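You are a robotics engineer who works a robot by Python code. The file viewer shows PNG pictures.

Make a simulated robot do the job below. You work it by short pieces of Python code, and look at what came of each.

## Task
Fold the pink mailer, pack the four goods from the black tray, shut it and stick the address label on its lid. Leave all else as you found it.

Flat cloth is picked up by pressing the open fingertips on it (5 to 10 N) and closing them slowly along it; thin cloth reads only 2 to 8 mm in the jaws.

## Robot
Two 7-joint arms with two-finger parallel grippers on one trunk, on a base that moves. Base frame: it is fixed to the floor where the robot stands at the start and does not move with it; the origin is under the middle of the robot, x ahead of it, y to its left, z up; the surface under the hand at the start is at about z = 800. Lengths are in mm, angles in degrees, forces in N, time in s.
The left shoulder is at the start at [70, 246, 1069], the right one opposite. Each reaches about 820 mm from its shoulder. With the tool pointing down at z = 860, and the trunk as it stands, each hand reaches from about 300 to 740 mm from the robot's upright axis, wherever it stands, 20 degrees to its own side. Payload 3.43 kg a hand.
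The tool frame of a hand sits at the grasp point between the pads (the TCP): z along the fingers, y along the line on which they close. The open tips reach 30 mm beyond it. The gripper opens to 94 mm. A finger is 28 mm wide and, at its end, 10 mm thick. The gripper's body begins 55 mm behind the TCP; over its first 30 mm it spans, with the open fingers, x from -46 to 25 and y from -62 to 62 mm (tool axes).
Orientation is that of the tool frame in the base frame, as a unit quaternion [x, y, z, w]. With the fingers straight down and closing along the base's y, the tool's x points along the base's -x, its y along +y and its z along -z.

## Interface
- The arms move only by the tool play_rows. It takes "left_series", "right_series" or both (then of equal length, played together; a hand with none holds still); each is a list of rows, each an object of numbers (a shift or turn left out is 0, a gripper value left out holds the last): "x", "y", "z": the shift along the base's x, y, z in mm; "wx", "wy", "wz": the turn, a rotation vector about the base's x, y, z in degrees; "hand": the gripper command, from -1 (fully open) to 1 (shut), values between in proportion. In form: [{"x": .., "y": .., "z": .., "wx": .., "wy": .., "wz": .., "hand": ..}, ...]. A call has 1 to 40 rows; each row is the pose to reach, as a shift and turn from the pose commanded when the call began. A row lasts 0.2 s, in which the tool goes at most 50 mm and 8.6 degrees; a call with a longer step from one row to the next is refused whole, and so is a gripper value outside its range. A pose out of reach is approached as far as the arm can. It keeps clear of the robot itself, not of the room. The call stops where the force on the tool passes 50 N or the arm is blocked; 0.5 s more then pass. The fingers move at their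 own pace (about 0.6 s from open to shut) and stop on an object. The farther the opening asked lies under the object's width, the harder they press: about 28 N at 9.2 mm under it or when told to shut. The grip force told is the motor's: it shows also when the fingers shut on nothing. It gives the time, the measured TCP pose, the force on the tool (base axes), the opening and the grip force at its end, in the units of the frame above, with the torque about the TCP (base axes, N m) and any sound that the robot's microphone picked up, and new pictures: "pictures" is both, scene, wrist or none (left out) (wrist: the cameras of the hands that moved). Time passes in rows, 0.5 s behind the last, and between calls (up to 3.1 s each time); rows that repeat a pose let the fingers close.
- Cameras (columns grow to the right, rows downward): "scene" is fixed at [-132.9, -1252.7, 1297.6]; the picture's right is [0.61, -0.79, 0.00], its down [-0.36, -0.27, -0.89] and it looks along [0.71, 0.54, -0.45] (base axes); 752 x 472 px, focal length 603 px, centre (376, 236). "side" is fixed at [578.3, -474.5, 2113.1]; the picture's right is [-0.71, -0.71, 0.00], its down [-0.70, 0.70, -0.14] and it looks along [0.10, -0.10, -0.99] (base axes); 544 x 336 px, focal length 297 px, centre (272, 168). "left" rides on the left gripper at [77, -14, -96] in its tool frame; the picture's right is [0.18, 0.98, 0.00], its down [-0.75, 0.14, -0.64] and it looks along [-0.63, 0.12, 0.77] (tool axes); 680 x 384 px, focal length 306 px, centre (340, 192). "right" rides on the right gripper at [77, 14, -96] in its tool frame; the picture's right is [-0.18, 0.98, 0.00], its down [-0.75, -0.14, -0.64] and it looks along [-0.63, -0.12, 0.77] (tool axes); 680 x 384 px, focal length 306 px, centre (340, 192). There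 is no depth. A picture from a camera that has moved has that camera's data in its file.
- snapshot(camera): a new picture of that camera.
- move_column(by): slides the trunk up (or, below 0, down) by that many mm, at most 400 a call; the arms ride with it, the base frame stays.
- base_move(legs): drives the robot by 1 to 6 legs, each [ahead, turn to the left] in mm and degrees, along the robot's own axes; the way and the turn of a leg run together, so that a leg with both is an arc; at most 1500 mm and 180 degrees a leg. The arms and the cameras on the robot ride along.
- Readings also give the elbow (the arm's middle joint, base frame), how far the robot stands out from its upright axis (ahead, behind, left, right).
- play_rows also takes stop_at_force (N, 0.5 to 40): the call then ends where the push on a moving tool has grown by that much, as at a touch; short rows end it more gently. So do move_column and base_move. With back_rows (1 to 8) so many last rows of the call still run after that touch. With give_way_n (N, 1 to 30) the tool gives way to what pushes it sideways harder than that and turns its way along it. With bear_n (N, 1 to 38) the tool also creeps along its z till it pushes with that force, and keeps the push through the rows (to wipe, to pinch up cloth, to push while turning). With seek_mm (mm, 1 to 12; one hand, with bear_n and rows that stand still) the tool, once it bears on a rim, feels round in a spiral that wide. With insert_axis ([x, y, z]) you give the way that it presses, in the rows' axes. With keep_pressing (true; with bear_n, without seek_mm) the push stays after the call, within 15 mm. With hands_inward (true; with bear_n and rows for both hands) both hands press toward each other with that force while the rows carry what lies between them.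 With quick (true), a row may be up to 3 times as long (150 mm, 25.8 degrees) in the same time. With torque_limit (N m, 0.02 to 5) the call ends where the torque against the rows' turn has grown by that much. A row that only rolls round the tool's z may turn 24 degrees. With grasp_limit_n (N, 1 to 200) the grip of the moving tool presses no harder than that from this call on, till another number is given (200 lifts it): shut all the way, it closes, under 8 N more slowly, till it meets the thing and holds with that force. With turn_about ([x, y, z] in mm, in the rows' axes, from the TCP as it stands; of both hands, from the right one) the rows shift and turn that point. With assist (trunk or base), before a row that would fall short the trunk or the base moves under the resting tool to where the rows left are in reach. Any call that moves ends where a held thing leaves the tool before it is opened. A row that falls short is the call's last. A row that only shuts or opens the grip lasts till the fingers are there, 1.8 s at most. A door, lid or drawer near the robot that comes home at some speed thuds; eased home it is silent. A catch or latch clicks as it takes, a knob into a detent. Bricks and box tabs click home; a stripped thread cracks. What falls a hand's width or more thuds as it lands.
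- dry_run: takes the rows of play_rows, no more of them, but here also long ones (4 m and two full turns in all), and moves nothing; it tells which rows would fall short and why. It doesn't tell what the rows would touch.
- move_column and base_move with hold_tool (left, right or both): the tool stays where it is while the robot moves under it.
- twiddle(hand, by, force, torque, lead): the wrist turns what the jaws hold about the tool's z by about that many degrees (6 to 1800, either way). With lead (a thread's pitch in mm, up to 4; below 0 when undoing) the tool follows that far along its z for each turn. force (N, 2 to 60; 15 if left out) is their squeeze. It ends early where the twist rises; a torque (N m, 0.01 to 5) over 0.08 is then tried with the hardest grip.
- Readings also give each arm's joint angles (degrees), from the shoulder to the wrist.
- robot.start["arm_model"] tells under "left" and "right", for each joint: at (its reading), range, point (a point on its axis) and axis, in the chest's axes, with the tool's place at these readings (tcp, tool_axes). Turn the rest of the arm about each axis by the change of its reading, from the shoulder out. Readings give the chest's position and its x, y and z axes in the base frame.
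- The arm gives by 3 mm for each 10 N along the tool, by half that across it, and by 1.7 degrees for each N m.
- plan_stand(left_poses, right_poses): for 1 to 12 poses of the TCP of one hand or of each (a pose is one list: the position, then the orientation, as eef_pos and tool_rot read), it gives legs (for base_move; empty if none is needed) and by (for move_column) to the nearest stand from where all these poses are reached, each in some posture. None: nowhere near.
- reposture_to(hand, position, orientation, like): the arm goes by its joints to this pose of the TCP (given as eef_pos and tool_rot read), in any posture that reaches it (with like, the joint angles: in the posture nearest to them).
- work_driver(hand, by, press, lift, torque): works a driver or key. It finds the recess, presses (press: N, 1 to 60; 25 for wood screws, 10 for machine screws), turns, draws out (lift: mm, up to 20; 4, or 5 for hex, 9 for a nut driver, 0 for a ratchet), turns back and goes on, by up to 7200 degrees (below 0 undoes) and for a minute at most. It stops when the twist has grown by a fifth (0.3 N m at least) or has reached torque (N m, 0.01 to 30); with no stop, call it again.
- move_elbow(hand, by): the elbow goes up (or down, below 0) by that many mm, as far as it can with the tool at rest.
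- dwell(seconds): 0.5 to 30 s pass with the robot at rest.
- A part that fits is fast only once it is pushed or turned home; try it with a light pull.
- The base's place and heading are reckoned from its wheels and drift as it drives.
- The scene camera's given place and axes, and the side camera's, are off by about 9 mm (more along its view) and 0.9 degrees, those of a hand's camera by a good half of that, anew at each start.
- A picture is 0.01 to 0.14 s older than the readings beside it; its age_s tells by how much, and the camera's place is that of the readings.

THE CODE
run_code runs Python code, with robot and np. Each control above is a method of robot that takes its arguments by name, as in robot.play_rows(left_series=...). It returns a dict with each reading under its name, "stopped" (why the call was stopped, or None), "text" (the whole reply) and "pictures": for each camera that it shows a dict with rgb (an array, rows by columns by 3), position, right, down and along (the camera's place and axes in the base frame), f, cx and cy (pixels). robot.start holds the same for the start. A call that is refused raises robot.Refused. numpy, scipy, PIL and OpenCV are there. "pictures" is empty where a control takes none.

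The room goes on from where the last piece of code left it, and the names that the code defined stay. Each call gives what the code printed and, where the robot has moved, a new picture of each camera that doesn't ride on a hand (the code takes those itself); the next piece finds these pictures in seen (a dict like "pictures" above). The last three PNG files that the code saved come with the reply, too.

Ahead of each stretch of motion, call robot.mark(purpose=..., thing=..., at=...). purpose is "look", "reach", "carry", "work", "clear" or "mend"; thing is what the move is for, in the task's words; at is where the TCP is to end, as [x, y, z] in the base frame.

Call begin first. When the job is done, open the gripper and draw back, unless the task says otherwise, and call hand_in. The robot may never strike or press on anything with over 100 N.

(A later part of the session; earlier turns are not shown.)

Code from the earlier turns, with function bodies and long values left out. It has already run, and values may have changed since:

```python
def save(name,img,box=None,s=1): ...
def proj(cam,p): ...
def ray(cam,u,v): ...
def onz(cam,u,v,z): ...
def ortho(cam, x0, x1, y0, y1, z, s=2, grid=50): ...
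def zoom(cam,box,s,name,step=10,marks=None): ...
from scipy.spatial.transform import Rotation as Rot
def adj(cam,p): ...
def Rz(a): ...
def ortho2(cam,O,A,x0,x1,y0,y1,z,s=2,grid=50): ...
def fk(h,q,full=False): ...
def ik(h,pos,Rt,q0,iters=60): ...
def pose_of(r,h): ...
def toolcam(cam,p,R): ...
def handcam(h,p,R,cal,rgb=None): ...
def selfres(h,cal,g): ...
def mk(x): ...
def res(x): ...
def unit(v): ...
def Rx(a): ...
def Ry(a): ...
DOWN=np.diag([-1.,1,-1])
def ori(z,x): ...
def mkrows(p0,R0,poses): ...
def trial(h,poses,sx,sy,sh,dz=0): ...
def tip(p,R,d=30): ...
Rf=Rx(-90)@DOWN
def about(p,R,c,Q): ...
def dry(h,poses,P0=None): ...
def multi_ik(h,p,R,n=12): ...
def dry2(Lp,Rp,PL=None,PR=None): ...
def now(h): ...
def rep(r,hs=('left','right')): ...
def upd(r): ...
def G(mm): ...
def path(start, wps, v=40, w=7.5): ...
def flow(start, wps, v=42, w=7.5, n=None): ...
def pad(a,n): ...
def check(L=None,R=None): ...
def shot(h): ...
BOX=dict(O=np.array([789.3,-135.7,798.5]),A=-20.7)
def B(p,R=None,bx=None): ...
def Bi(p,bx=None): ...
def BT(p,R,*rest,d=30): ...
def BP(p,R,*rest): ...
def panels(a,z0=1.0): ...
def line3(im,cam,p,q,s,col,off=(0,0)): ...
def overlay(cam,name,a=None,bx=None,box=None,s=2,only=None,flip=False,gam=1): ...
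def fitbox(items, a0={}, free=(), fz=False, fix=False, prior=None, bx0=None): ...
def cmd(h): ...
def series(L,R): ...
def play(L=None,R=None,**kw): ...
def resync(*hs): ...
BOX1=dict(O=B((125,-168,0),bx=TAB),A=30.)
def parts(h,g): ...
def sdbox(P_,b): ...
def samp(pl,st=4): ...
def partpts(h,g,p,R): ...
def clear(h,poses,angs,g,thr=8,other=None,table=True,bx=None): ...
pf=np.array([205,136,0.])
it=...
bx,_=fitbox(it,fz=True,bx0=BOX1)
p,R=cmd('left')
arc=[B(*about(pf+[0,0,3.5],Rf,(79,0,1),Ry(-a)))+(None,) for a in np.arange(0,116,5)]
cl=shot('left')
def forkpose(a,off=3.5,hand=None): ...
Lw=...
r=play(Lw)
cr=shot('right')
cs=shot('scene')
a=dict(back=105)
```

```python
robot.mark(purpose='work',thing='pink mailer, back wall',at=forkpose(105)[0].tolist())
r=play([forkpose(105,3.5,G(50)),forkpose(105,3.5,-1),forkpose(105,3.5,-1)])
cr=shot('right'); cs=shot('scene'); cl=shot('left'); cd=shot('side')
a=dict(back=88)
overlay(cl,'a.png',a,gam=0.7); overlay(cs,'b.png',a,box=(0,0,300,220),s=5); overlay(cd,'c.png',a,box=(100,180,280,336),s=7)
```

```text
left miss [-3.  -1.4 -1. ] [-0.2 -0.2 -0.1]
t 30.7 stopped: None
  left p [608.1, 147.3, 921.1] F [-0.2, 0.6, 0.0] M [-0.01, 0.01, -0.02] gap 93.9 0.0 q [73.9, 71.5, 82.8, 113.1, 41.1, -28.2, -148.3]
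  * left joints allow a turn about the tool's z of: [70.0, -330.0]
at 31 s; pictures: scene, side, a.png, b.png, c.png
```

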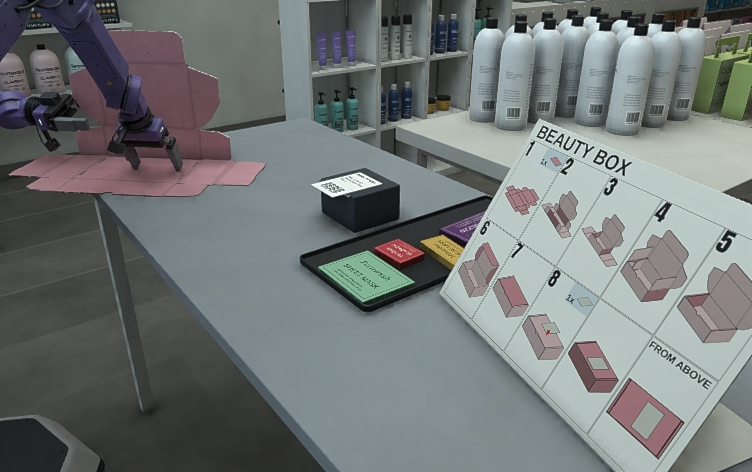

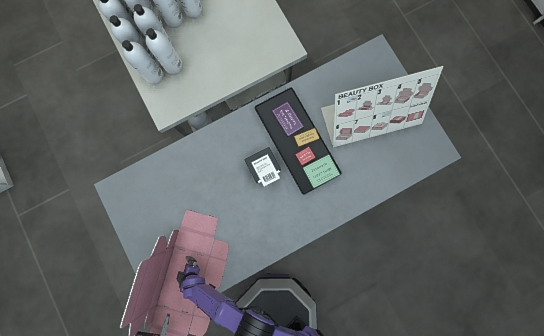

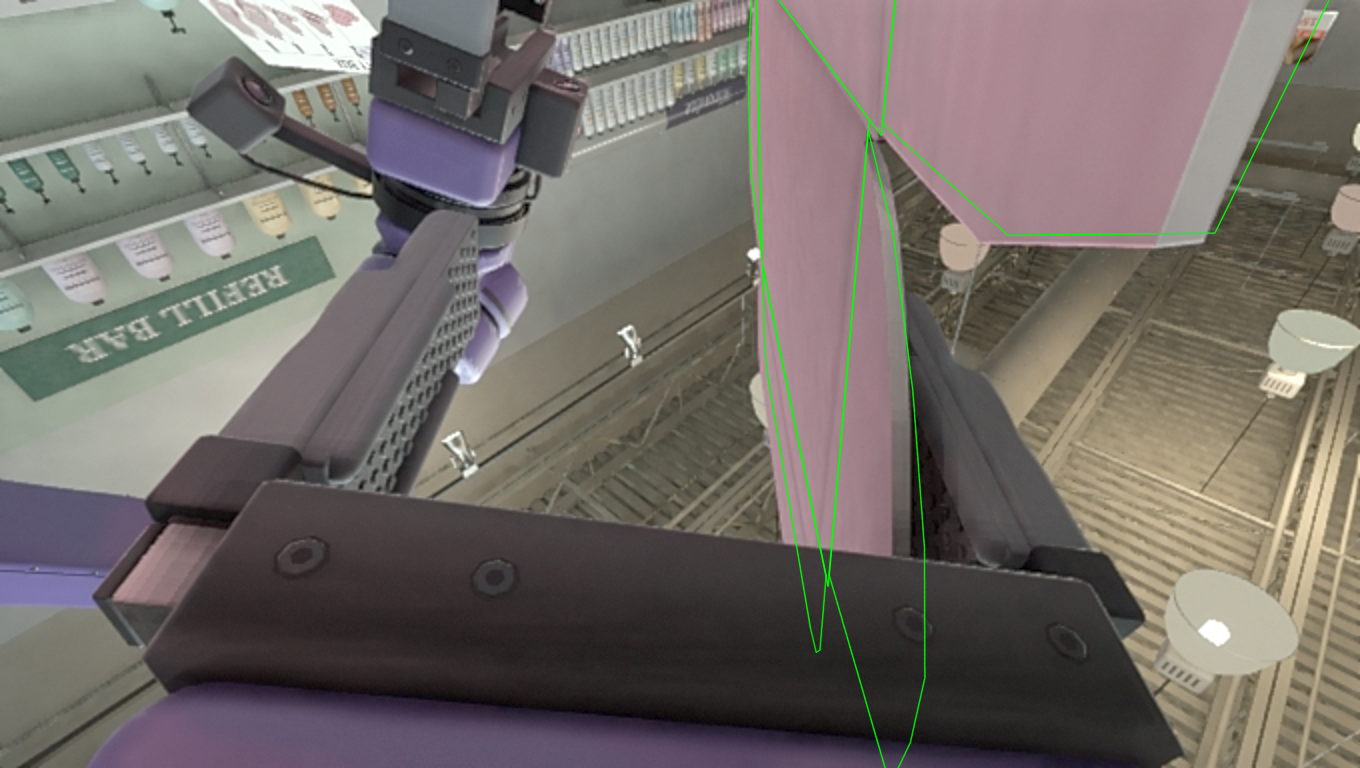

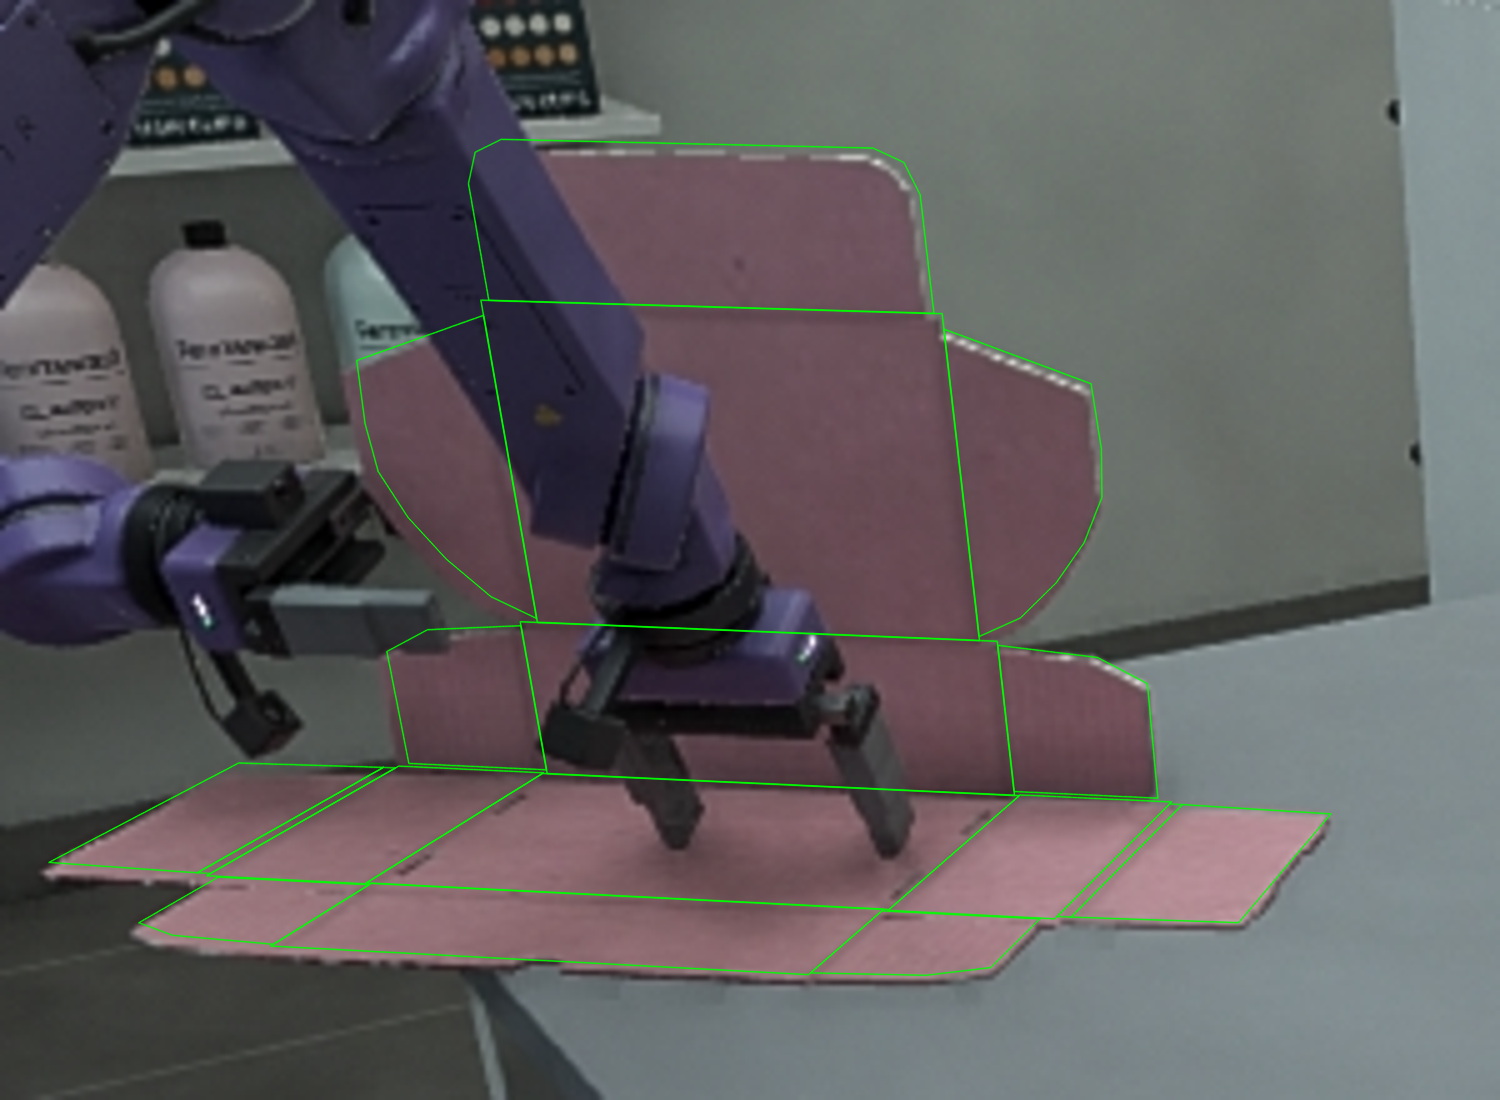

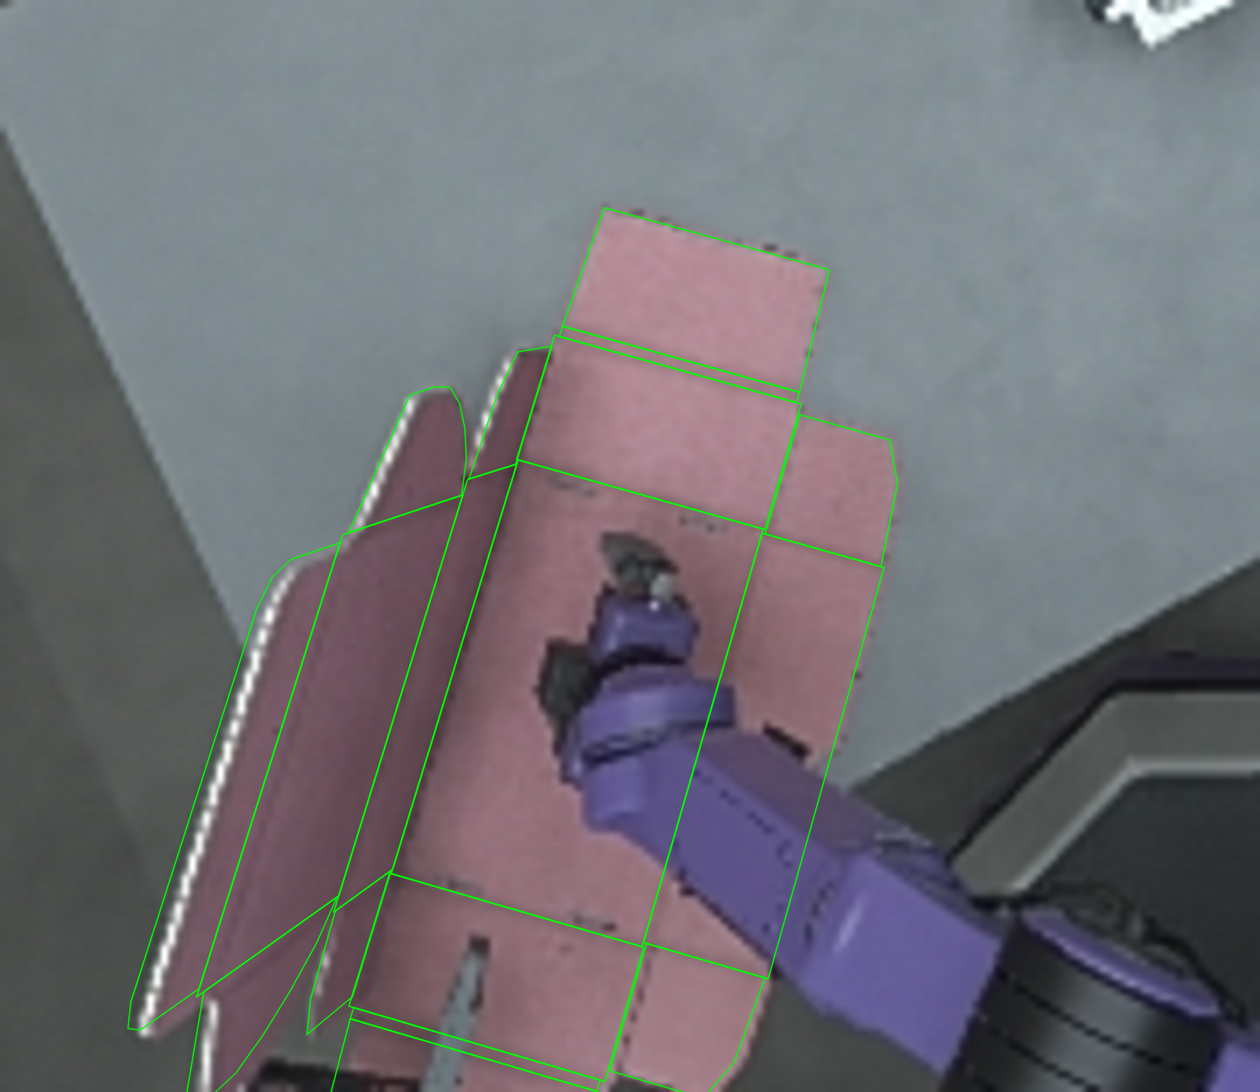

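```python
def touch(h,g,R,p0,dirv,pts,gap=1.0,only=('tip','rear','hold')):
    bs=[b for n,b in parts(h,g).items() if n.startswith(only)]; p=np.array(p0,float); dirv=unit(dirv)
    for _ in range(200):
        T=(pts-p)@R; d=min(sdbox(T,b).min() for b in bs)-gap
        if d<0.05: return p
        p=p+dirv*d
        if np.linalg.norm(p-p0)>300: break
    raise RuntimeError('no touch')
def hinge_frame(name,ang):
    c,s_=np.cos(np.radians(ang)),np.sin(np.radians(ang))
    if name=='front': return np.array([-79,0,1.]),np.array([-c,0,s_]),np.array([s_,0,c])
    if name[0]=='e':
        sx=1 if name[1]=='B' else -1; sy=1 if name[2]=='L' else -1
        return np.array([79*sx,123*sy,0.]),np.array([-sx*s_,sy*c,0]),np.array([-sx*c,-sy*s_,0])
    if name[0]=='s':
        sy=1 if name[1]=='L' else -1
        return np.array([0,125.5*sy,1.]),np.array([0,sy*c,s_]),np.array([0,-sy*s_,c])
def sweep(h,name,angles,a,R,r,off,g=5,gap=1.5,extra=()):
    out=[];A=[]
    for i,an in enumerate(angles):
        aa={**a,name:an}; o,d,n=hinge_frame(name,an); Rr=R[i] if isinstance(R,list) else R
        rr=r[i] if isinstance(r,list) else r
        pn=panels(aa); pts=np.concatenate([samp(pn[k],1.5) for k in (name,)+tuple(extra)])
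        p=touch(h,g,Rr,o+off+d*rr-n*70-Rr[:,2]*30,n,pts,gap); out.append(B(p,Rr)+(G(g),)); A.append(aa)
    return out,A
AN=dict(back=87)
Re=Rx(-45)@DOWN
eb,Ab=sweep('left','eBL',[-6,0,15,30,45,60,75,88,98,106,108],AN,Re,52,np.array([0,0,32]))
print([Bi(e[0]+30*e[1][:,2]).round().tolist() for e in eb])
oth=partpts('right',94,*now('right'))
clear('left',eb,Ab,5,other=oth,thr=12)
p,R=cmd('left')
go=flow((p,R),[(p-R[:,2]*72+B((4,0,0))-B((0,0,0)),R,-1),BP((80,250,120),Rx(8)@Ry(-55)@Rf,G(40)),BP((108,228,80),Rx(-50)@DOWN,G(5)),eb[0]],v=40,w=8)
gs=[94]*6+[50]*5+[5]*40
clear('left',go,AN,gs[:len(go)],other=oth,thr=12)
check(go+eb[1:])
```

```text
[[105.0, 173.0, 32.0], [98.0, 175.0, 32.0], [84.0, 178.0, 32.0], [70.0, 178.0, 32.0], [55.0, 173.0, 32.0], [42.0, 164.0, 32.0], [32.0, 150.0, 32.0], [27.0, 135.0, 32.0], [26.0, 127.0, 32.0], [25.0, 121.0, 32.0], [25.0, 120.0, 32.0]]
left clear: {('tip+', 'eBL'): (2.0, 0), ('rear+', 'eBL'): (1.8, 0), ('tip-', 'eBL'): (1.5, 3), ('rear-', 'eBL'): (1.5, 0)}
left clear: {('tip+', 'wL'): (-0.4, 0), ('rear+', 'wL'): (-2.1, 0), ('tip-', 'eBL'): (9.2, 20), ('tip+', 'eBL'): (9.8, 20), ('rear+', 'eBL'): (9.5, 20), ('rear-', 'eBL'): (8.9, 20)}
dry 31 0 every row is in reach
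at 31 s; pictures: scene, side
```

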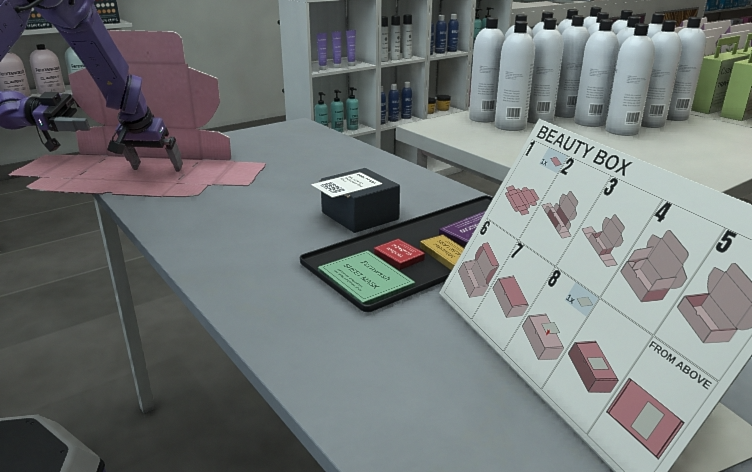

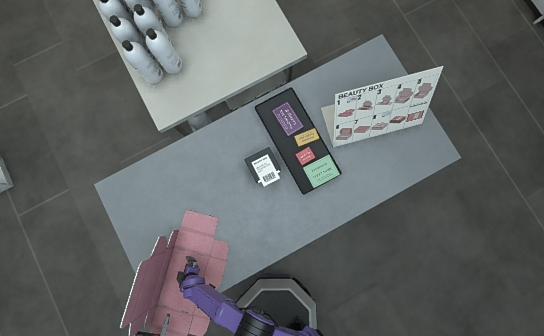

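```python
go=flow((p,R),[(p-R[:,2]*72+B((4,0,0))-B((0,0,0)),R,-1),BP((80,250,120),Rx(8)@Ry(-55)@Rf,G(40)),BP((110,222,72),Rx(-47)@DOWN,G(5))],v=40,w=8)
robot.mark(purpose='reach',thing='pink mailer, left back ear',at=go[-1][0].tolist())
play(go)
cr=shot('right'); cs=shot('scene'); cl=shot('left'); cd=shot('side')
a=dict(back=87)
overlay(cl,'a.png',a,gam=0.7); overlay(cs,'b.png',a,box=(0,0,300,220),s=5); overlay(cd,'c.png',a,box=(100,180,280,336),s=7)
```

```text
left miss [-2.3 -2.3 -0.5] [ 0.2 -0.  -0.2]
t 35.3 stopped: None
  left p [623.6, 253.8, 871.5] F [0.6, 0.0, 0.4] M [-0.03, 0.01, 0.02] gap 5.7 0.1 q [100.3, 74.1, 68.0, 105.6, -44.6, -46.5, 53.8]
  * left joints allow a turn about the tool's z of: [230.0, -190.0]
at 35 s; pictures: scene, side, a.png, b.png, c.png
```

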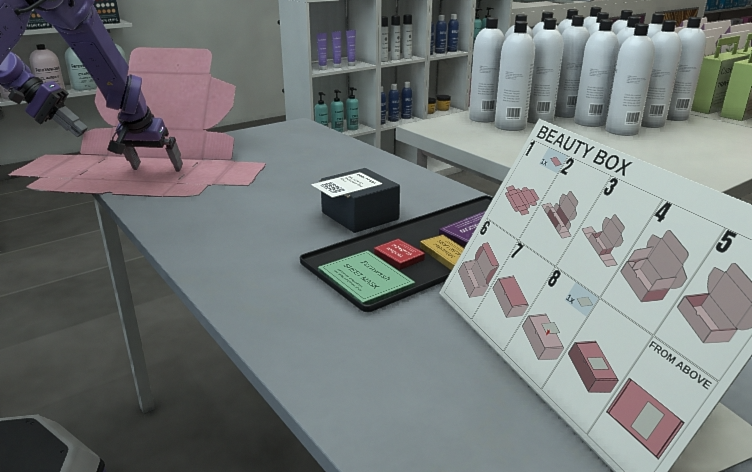

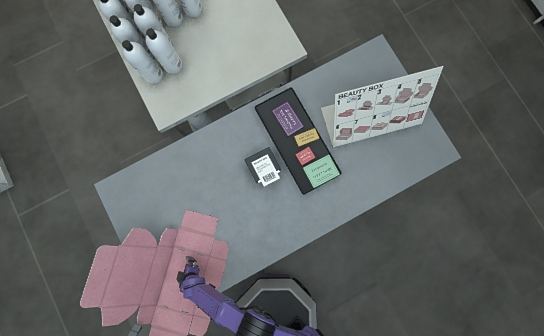

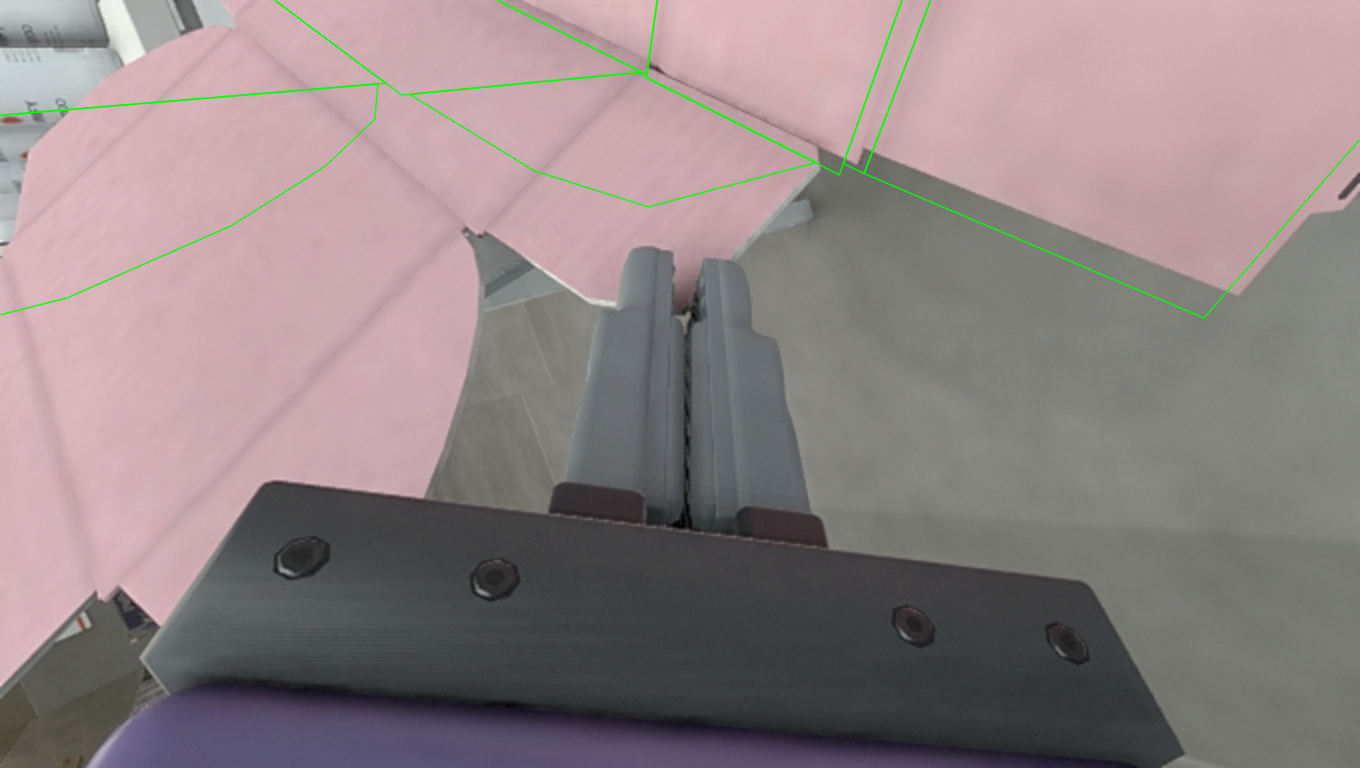

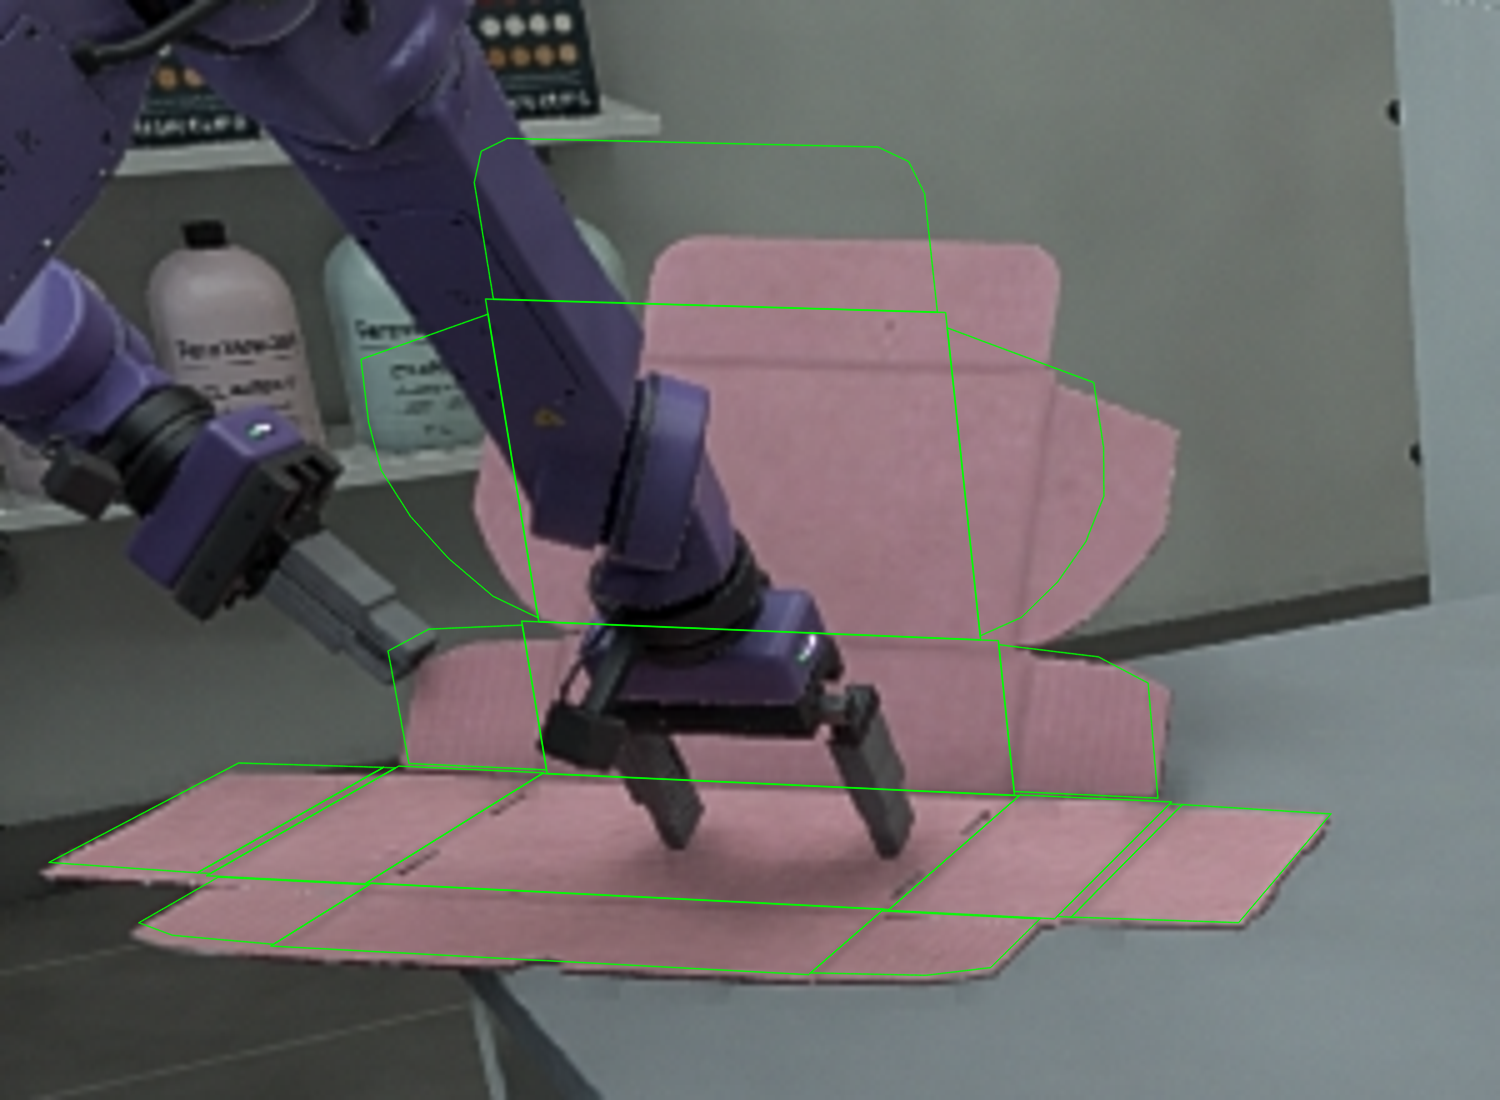

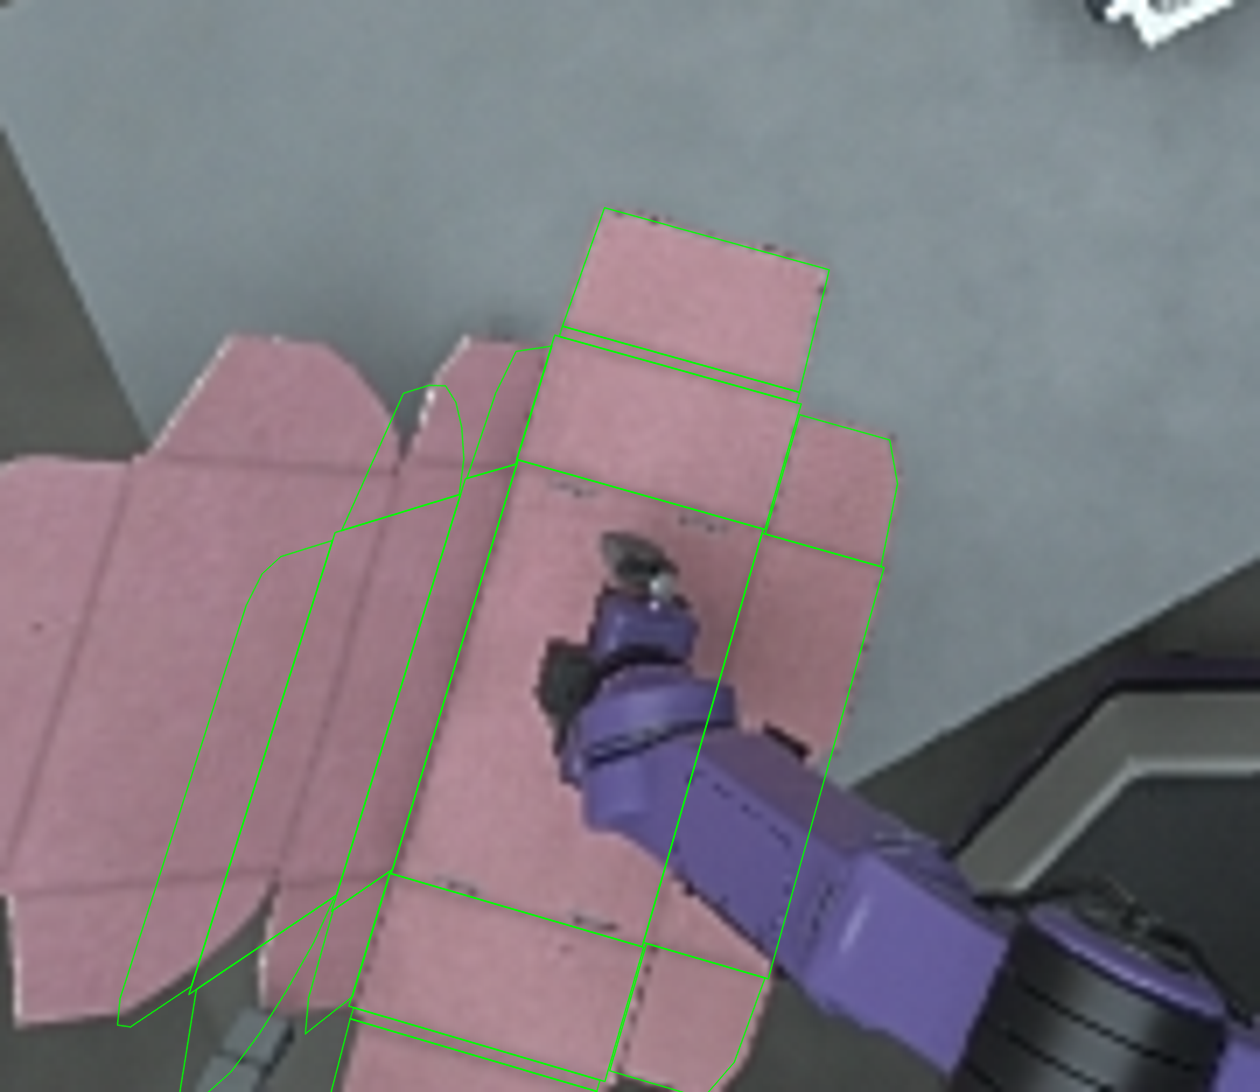

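```python
it=[(cl,('back',2),(241,116.5),1.5),(cl,('back',3),(321,38),3),(cl,('lid',3),(232.5,114.5),1.5),(cl,('lid',2),(50,297),2),(cl,('lid',0),(117,14),1.5),(cl,('eBL',3),(295,150),2),
    (cd,('wR',6),(100+232/7,180+338/7)),(cd,('lid',1),(100+135/7,180+460/7)),(cd,('wL',6),(100+18/7,180+1023/7)),(cs,('wR',6),(1179/5,432/5)),(cs,('lid',1),(1055/5,372/5))]
bx,a=fitbox(it,dict(back=57),('back','lid'),prior=2)
overlay(cl,'a.png',a,bx=bx); overlay(cs,'b.png',a,bx=bx,box=(0,0,300,220),s=5)
```

```text
box {'O': array([636.1,   7.5, 800. ]), 'A': np.float64(30.243002129093515)} {'back': 49.2, 'lid': 1.3}
[[-1.4, 2.0], [2.9, -10.2], [-0.2, -2.2], [-0.3, 3.7], [1.2, 0.1], [-0.3, 1.2], [-0.1, -0.6], [0.3, -0.8], [-0.5, -0.5], [-0.0, -0.6], [0.2, -0.0]]
at 35 s; pictures: a.png, b.png
```

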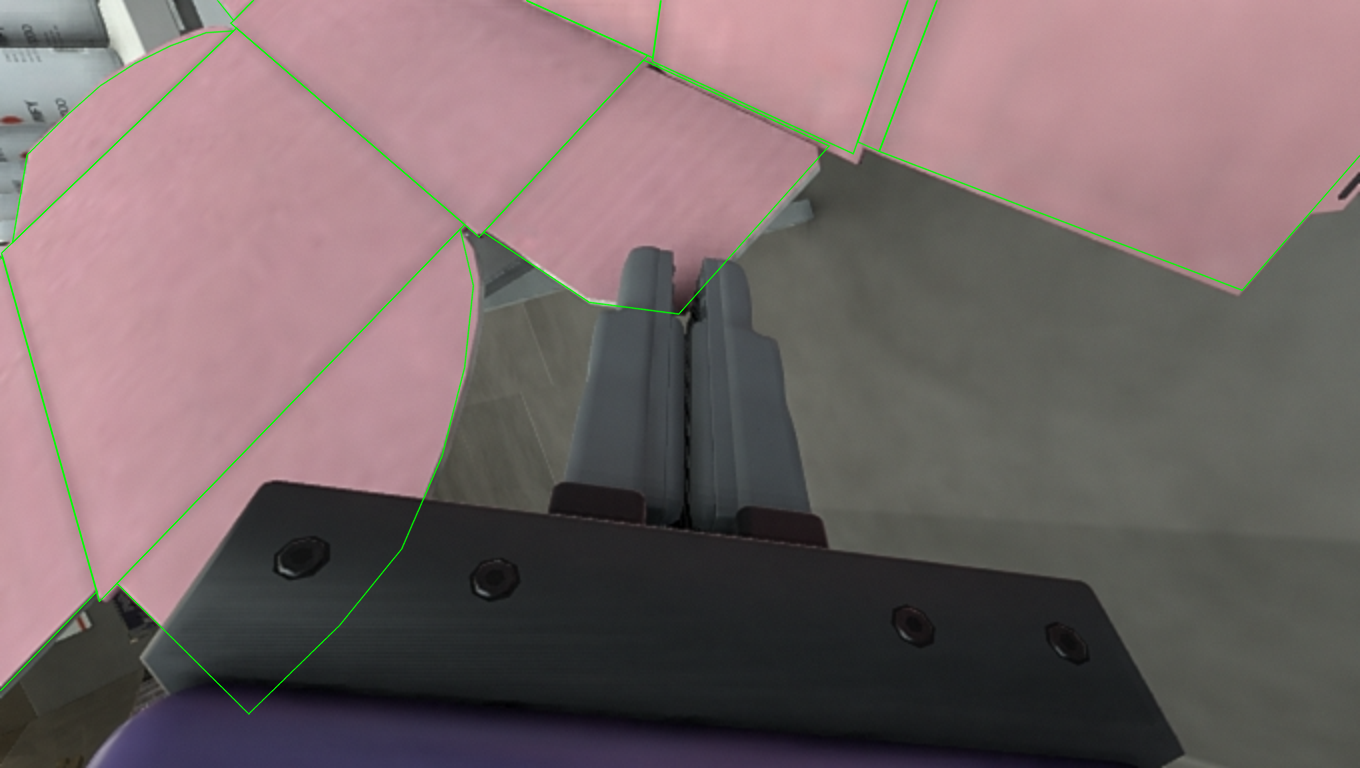

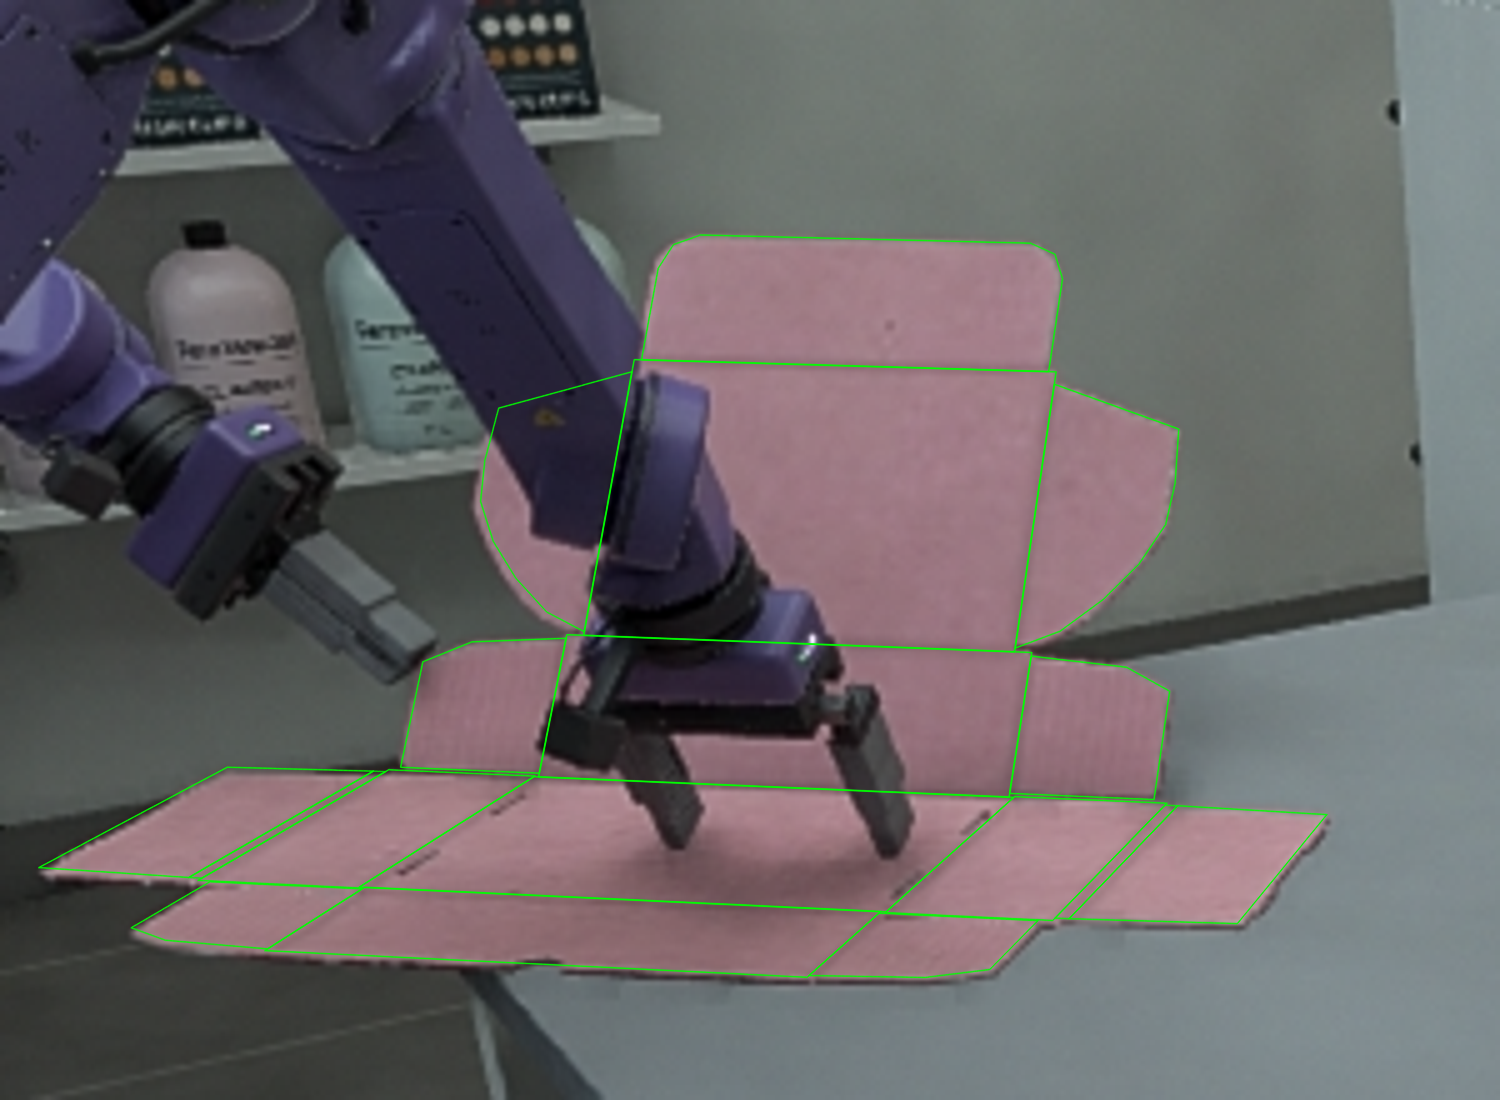

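```python
BOX['O']=np.array([637.5,7.8,800.]); BOX['A']=30.0
AN=dict(back=49,lid=1)
p,R=now('right'); c=p+R@np.array([13.8,0,29.8]); ax=Rz(BOX['A'])@np.array([0,1,0])
Rw=[about(p,R,c,Rot.from_rotvec(ax*np.radians(a)).as_matrix())+(None,) for a in (4,10,16,21,23.5)]
print(Bi(c),Rz(BOX['A']).T@Rw[-1][1])
oth=partpts('right',94,*Rw[-1][:2])
Rfw=Rz(50)@Rx(-42)@DOWN
angs=[-20,-8,0,12,25,40,55,70,85,95,100]
fw,Af=sweep('left','front',angs,AN,Rfw,56,np.array([0,88,0]),extra=('eFL',))
print([Bi(e[0]+30*e[1][:,2]).round().tolist() for e in fw])
clear('left',fw,Af,5,other=oth,thr=15)
fw2,Af2=sweep('left','front',[110,120,130,138],AN,Rfw,56,np.array([0,88,0]),extra=('eFL',))
print([Bi(e[0]+30*e[1][:,2]).round().tolist() for e in fw2])
clear('left',fw2,Af2,5,other=oth,thr=15)
clear('right',[Rw[-1]]*4,Af2,94,thr=15,table=False)
go=flow(cmd('left'),[BP((10,225,85),Rz(15)@Rx(-44)@DOWN),BP((-150,160,62),Rz(42)@Rx(-42)@DOWN),BP((-200,118,22),Rfw),fw[0]],v=42)
clear('left',go,AN,5,other=oth,thr=15)
check(go+fw[1:]+fw2)
```

```text
[-11.5 -44.3   2.8] [[-1. -0.  0.]
 [-0.  1.  0.]
 [-0.  0. -1.]]
[[-108.0, 88.0, -84.0], [-125.0, 88.0, -76.0], [-135.0, 88.0, -69.0], [-145.0, 88.0, -40.0], [-147.0, 88.0, -12.0], [-142.0, 88.0, 13.0], [-127.0, 88.0, 36.0], [-116.0, 88.0, 47.0], [-102.0, 88.0, 55.0], [-91.0, 88.0, 58.0], [-85.0, 88.0, 59.0]]
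left clear: {('rear+', 'front'): (2.8, 0), ('hold+', 'front'): (1.4, 0), ('rear-', 'front'): (-3.8, 0), ('hold-', 'front'): (-5.2, 1), ('body', 'front'): (3.8, 0), ('rear+', 'eFL'): (5.1, 0), ('hold+', 'eFL'): (-0.9, 0), ('rear-', 'eFL'): (0.4, 0), ('hold-', 'eFL'): (-5.3, 1), ('body', 'eFL'): (-5.3, 0), ('conn', 'eFL'): (0.9, 0), ('tip-', 'front'): (1.5, 6), ('tip+', 'front'): (8.0, 10)}
[[-73.0, 88.0, 58.0], [-61.0, 88.0, 55.0], [-49.0, 88.0, 49.0], [-43.0, 88.0, 45.0]]
left clear: {('tip+', 'front'): (1.6, 3), ('tip-', 'front'): (1.5, 1)}
right clear: {('tip+', 'base'): (1.7, 3), ('tip-', 'base'): (1.4, 0), ('rear+', 'front'): (7.1, 3), ('rear-', 'front'): (7.7, 3)}
left clear: {('tip-', 'front'): (12.3, 10), ('rear-', 'front'): (-0.9, 12), ('rear-', 'eFL'): (0.2, 12), ('hold-', 'front'): (4.5, 12), ('body', 'front'): (-18.5, 13), ('hold-', 'eFL'): (4.5, 12), ('body', 'eFL'): (-21.0, 13), ('conn', 'eFL'): (-12.4, 13)}
dry 28 0 left hand would fall short: row 5, 6, 7, 8, 9, 10, 11, 12, 13 (row 5: joint 4 at its end (1 is at the shoulder); short by 14.0 mm and 2.0 degrees; another posture of the arm reaches the last pose; with assist the robot looks for a place from which the rows are in reach)
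at 35 s; pictures: scene, side
```

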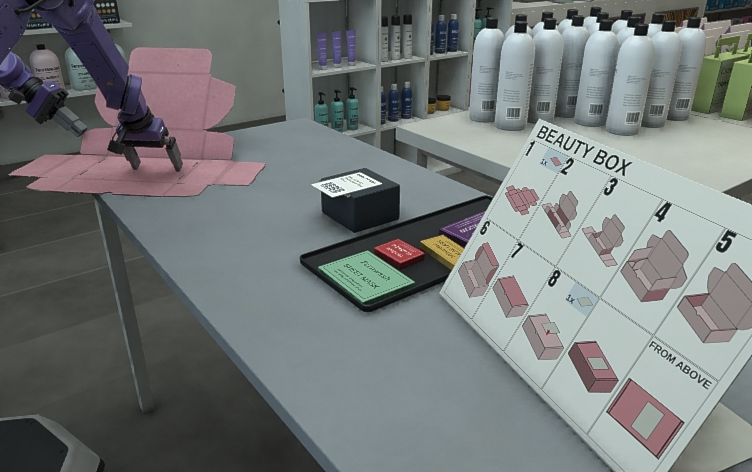

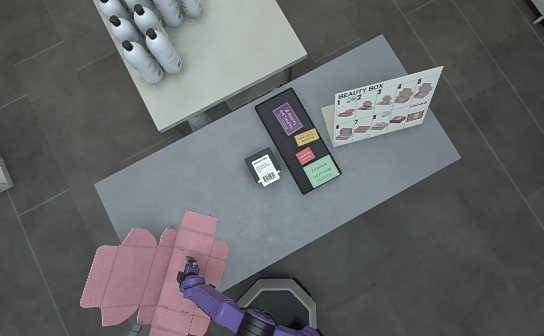

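```python
Rfw=Ry(-35)@DOWN
angs=[-10,0,12,25,40,55,70,85,95,100]
fw,Af=sweep('left','front',angs,AN,Rfw,[74,73,72,70,66,60,56,56,56,56],np.array([0,85,0]),extra=('eFL',))
print([Bi(e[0]+30*e[1][:,2]).round().tolist() for e in fw])
clear('left',fw,Af,5,other=oth,thr=15)
fw2,Af2=sweep('left','front',[110,120,130,138],AN,Rfw,58,np.array([0,85,0]),extra=('eFL',))
print([Bi(e[0]+30*e[1][:,2]).round().tolist() for e in fw2])
clear('left',fw2,Af2,5,other=oth,thr=15)
go=flow(cmd('left'),[BP((30,205,85),Ry(-5)@Rx(-27)@DOWN),BP((-130,130,75),Ry(-25)@Rx(-6)@DOWN),BP((-205,88,28),Rfw),BP((-200,85,-10),Rfw),fw[0]],v=42)
clear('left',go,AN,5,other=oth,thr=15)
check(go+fw[1:]+fw2)
```

```text
[[-144.0, 85.0, -57.0], [-152.0, 85.0, -33.0], [-155.0, 85.0, -10.0], [-152.0, 85.0, 10.0], [-142.0, 85.0, 29.0], [-126.0, 85.0, 41.0], [-112.0, 85.0, 48.0], [-97.0, 85.0, 56.0], [-86.0, 85.0, 58.0], [-81.0, 85.0, 58.0]]
left clear: {('tip+', 'front'): (1.5, 5), ('rear+', 'front'): (1.5, 0), ('tip-', 'front'): (1.5, 5), ('rear-', 'front'): (1.5, 0)}
[[-68.0, 85.0, 59.0], [-56.0, 85.0, 55.0], [-46.0, 85.0, 49.0], [-38.0, 85.0, 42.0]]
left clear: {('tip+', 'front'): (1.5, 0), ('tip-', 'front'): (1.5, 0)}
left clear: {('tip+', 'eBL'): (10.5, 0), ('tip-', 'eBL'): (12.4, 0), ('rear+', 'front'): (8.3, 13), ('rear-', 'front'): (8.3, 13)}
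dry 27 0 left hand would fall short: row 11, 12, 13, 14, 15 (row 11: the arm would meet the robot's body; short by 12.0 mm and 2.0 degrees; another posture of the arm reaches the last pose; with assist the robot looks for a place from which the rows are in reach)
at 35 s; pictures: scene, side
```

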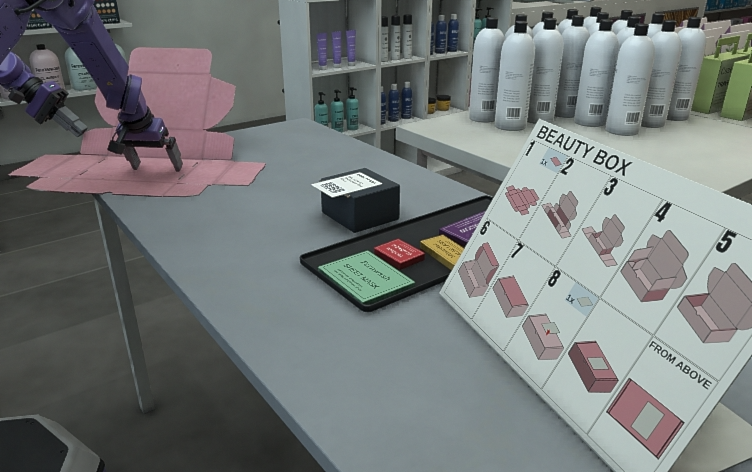

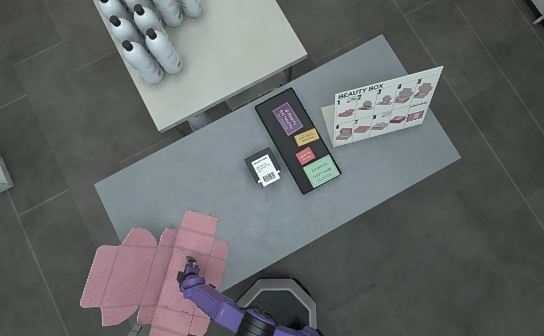

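```python
robot.mark(purpose='work',thing='pink mailer, hold the base down',at=Rw[-1][0].tolist())
play(None,Rw,bear_n=12,keep_pressing=True)
print(Bi(now('right')[0]))
oth=partpts('right',94,*now('right'))
Rfw=Ry(-30)@DOWN
angs=[-5,5,15,27,40,55,70,85,95,100]
fw,Af=sweep('left','front',angs,AN,Rfw,[76,75,73,70,66,60,56,56,56,56],np.array([0,102,0]),extra=('eFL',))
print([Bi(e[0]+30*e[1][:,2]).round().tolist() for e in fw])
clear('left',fw,Af,5,other=oth,thr=15)
go=flow(cmd('left'),[BP((30,205,85),Ry(-5)@Rx(-27)@DOWN),BP((-120,140,75),Ry(-22)@Rx(-6)@DOWN),BP((-186,104,34),Rfw),BP((-184,102,-4),Rfw),fw[0]],v=42)
clear('left',go,AN,5,other=oth,thr=15)
check(go+fw[1:])
```

```text
right miss [ 1.3 -0.1  0. ] [-0.3  0.1 -0. ]
t 37.1 stopped: None
  right p [662.0, -30.1, 833.1] F [-3.3, -2.1, 6.7] M [-0.06, 0.19, 0.0] gap 94.0 0.0 q [121.4, -9.0, 26.3, 69.4, -5.0, -62.8, 21.1]
  * right joints allow a turn about the tool's z of: [70.0, -220.0]
[  2.3 -45.1  33.1]
[[-151.0, 102.0, -47.0], [-156.0, 102.0, -24.0], [-156.0, 102.0, -6.0], [-152.0, 102.0, 12.0], [-143.0, 102.0, 27.0], [-127.0, 102.0, 40.0], [-113.0, 102.0, 48.0], [-98.0, 102.0, 56.0], [-87.0, 102.0, 58.0], [-81.0, 102.0, 58.0]]
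left clear: {('tip+', 'front'): (1.5, 1), ('rear+', 'front'): (1.5, 0), ('tip-', 'front'): (1.5, 1), ('rear-', 'front'): (1.5, 0), ('tip+', 'eFL'): (9.1, 6), ('rear+', 'eFL'): (4.5, 0)}
left clear: {('tip+', 'eBL'): (10.1, 0), ('tip-', 'eBL'): (12.0, 0), ('tip+', 'front'): (7.1, 10), ('tip-', 'front'): (7.1, 10), ('tip+', 'eFL'): (10.9, 10), ('rear+', 'front'): (4.7, 12), ('rear-', 'front'): (4.7, 12), ('rear+', 'eFL'): (7.1, 12)}
dry 22 0 every row is in reach
at 37 s; pictures: scene, side
```

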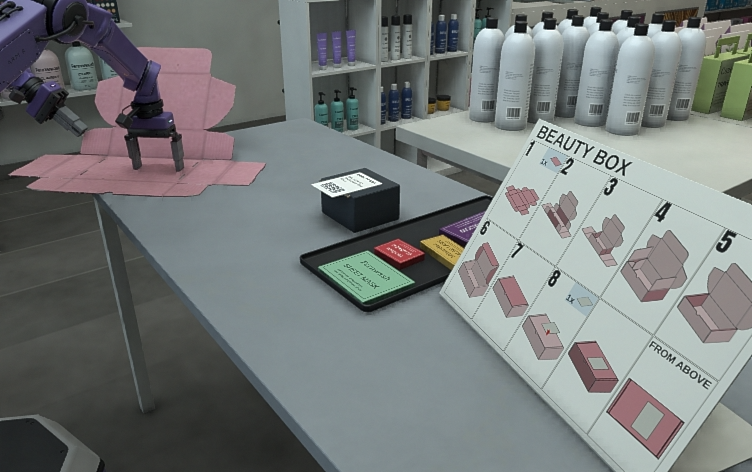

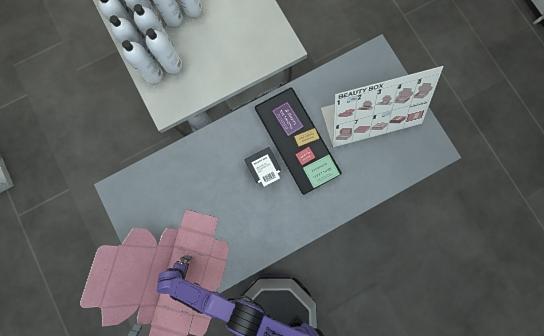

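```python
robot.mark(purpose='reach',thing='pink mailer, front wall',at=fw[0][0].tolist())
play(go)
cl=shot('left'); overlay(cl,'a.png',AN,gam=0.7)
```

```text
left miss [-1.5 -0.1  1.4] [-0.1 -0.1  0.4]
t 40.4 stopped: None
  left p [441.1, 13.0, 780.9] F [0.3, -0.5, 0.0] M [-0.04, 0.0, 0.01] gap 5.7 0.1 q [128.1, -14.9, 48.0, 119.0, -73.1, -66.3, 172.3]
  * left joints allow a turn about the tool's z of: [350.0, 0.0]
at 40 s; pictures: scene, side, a.png
```

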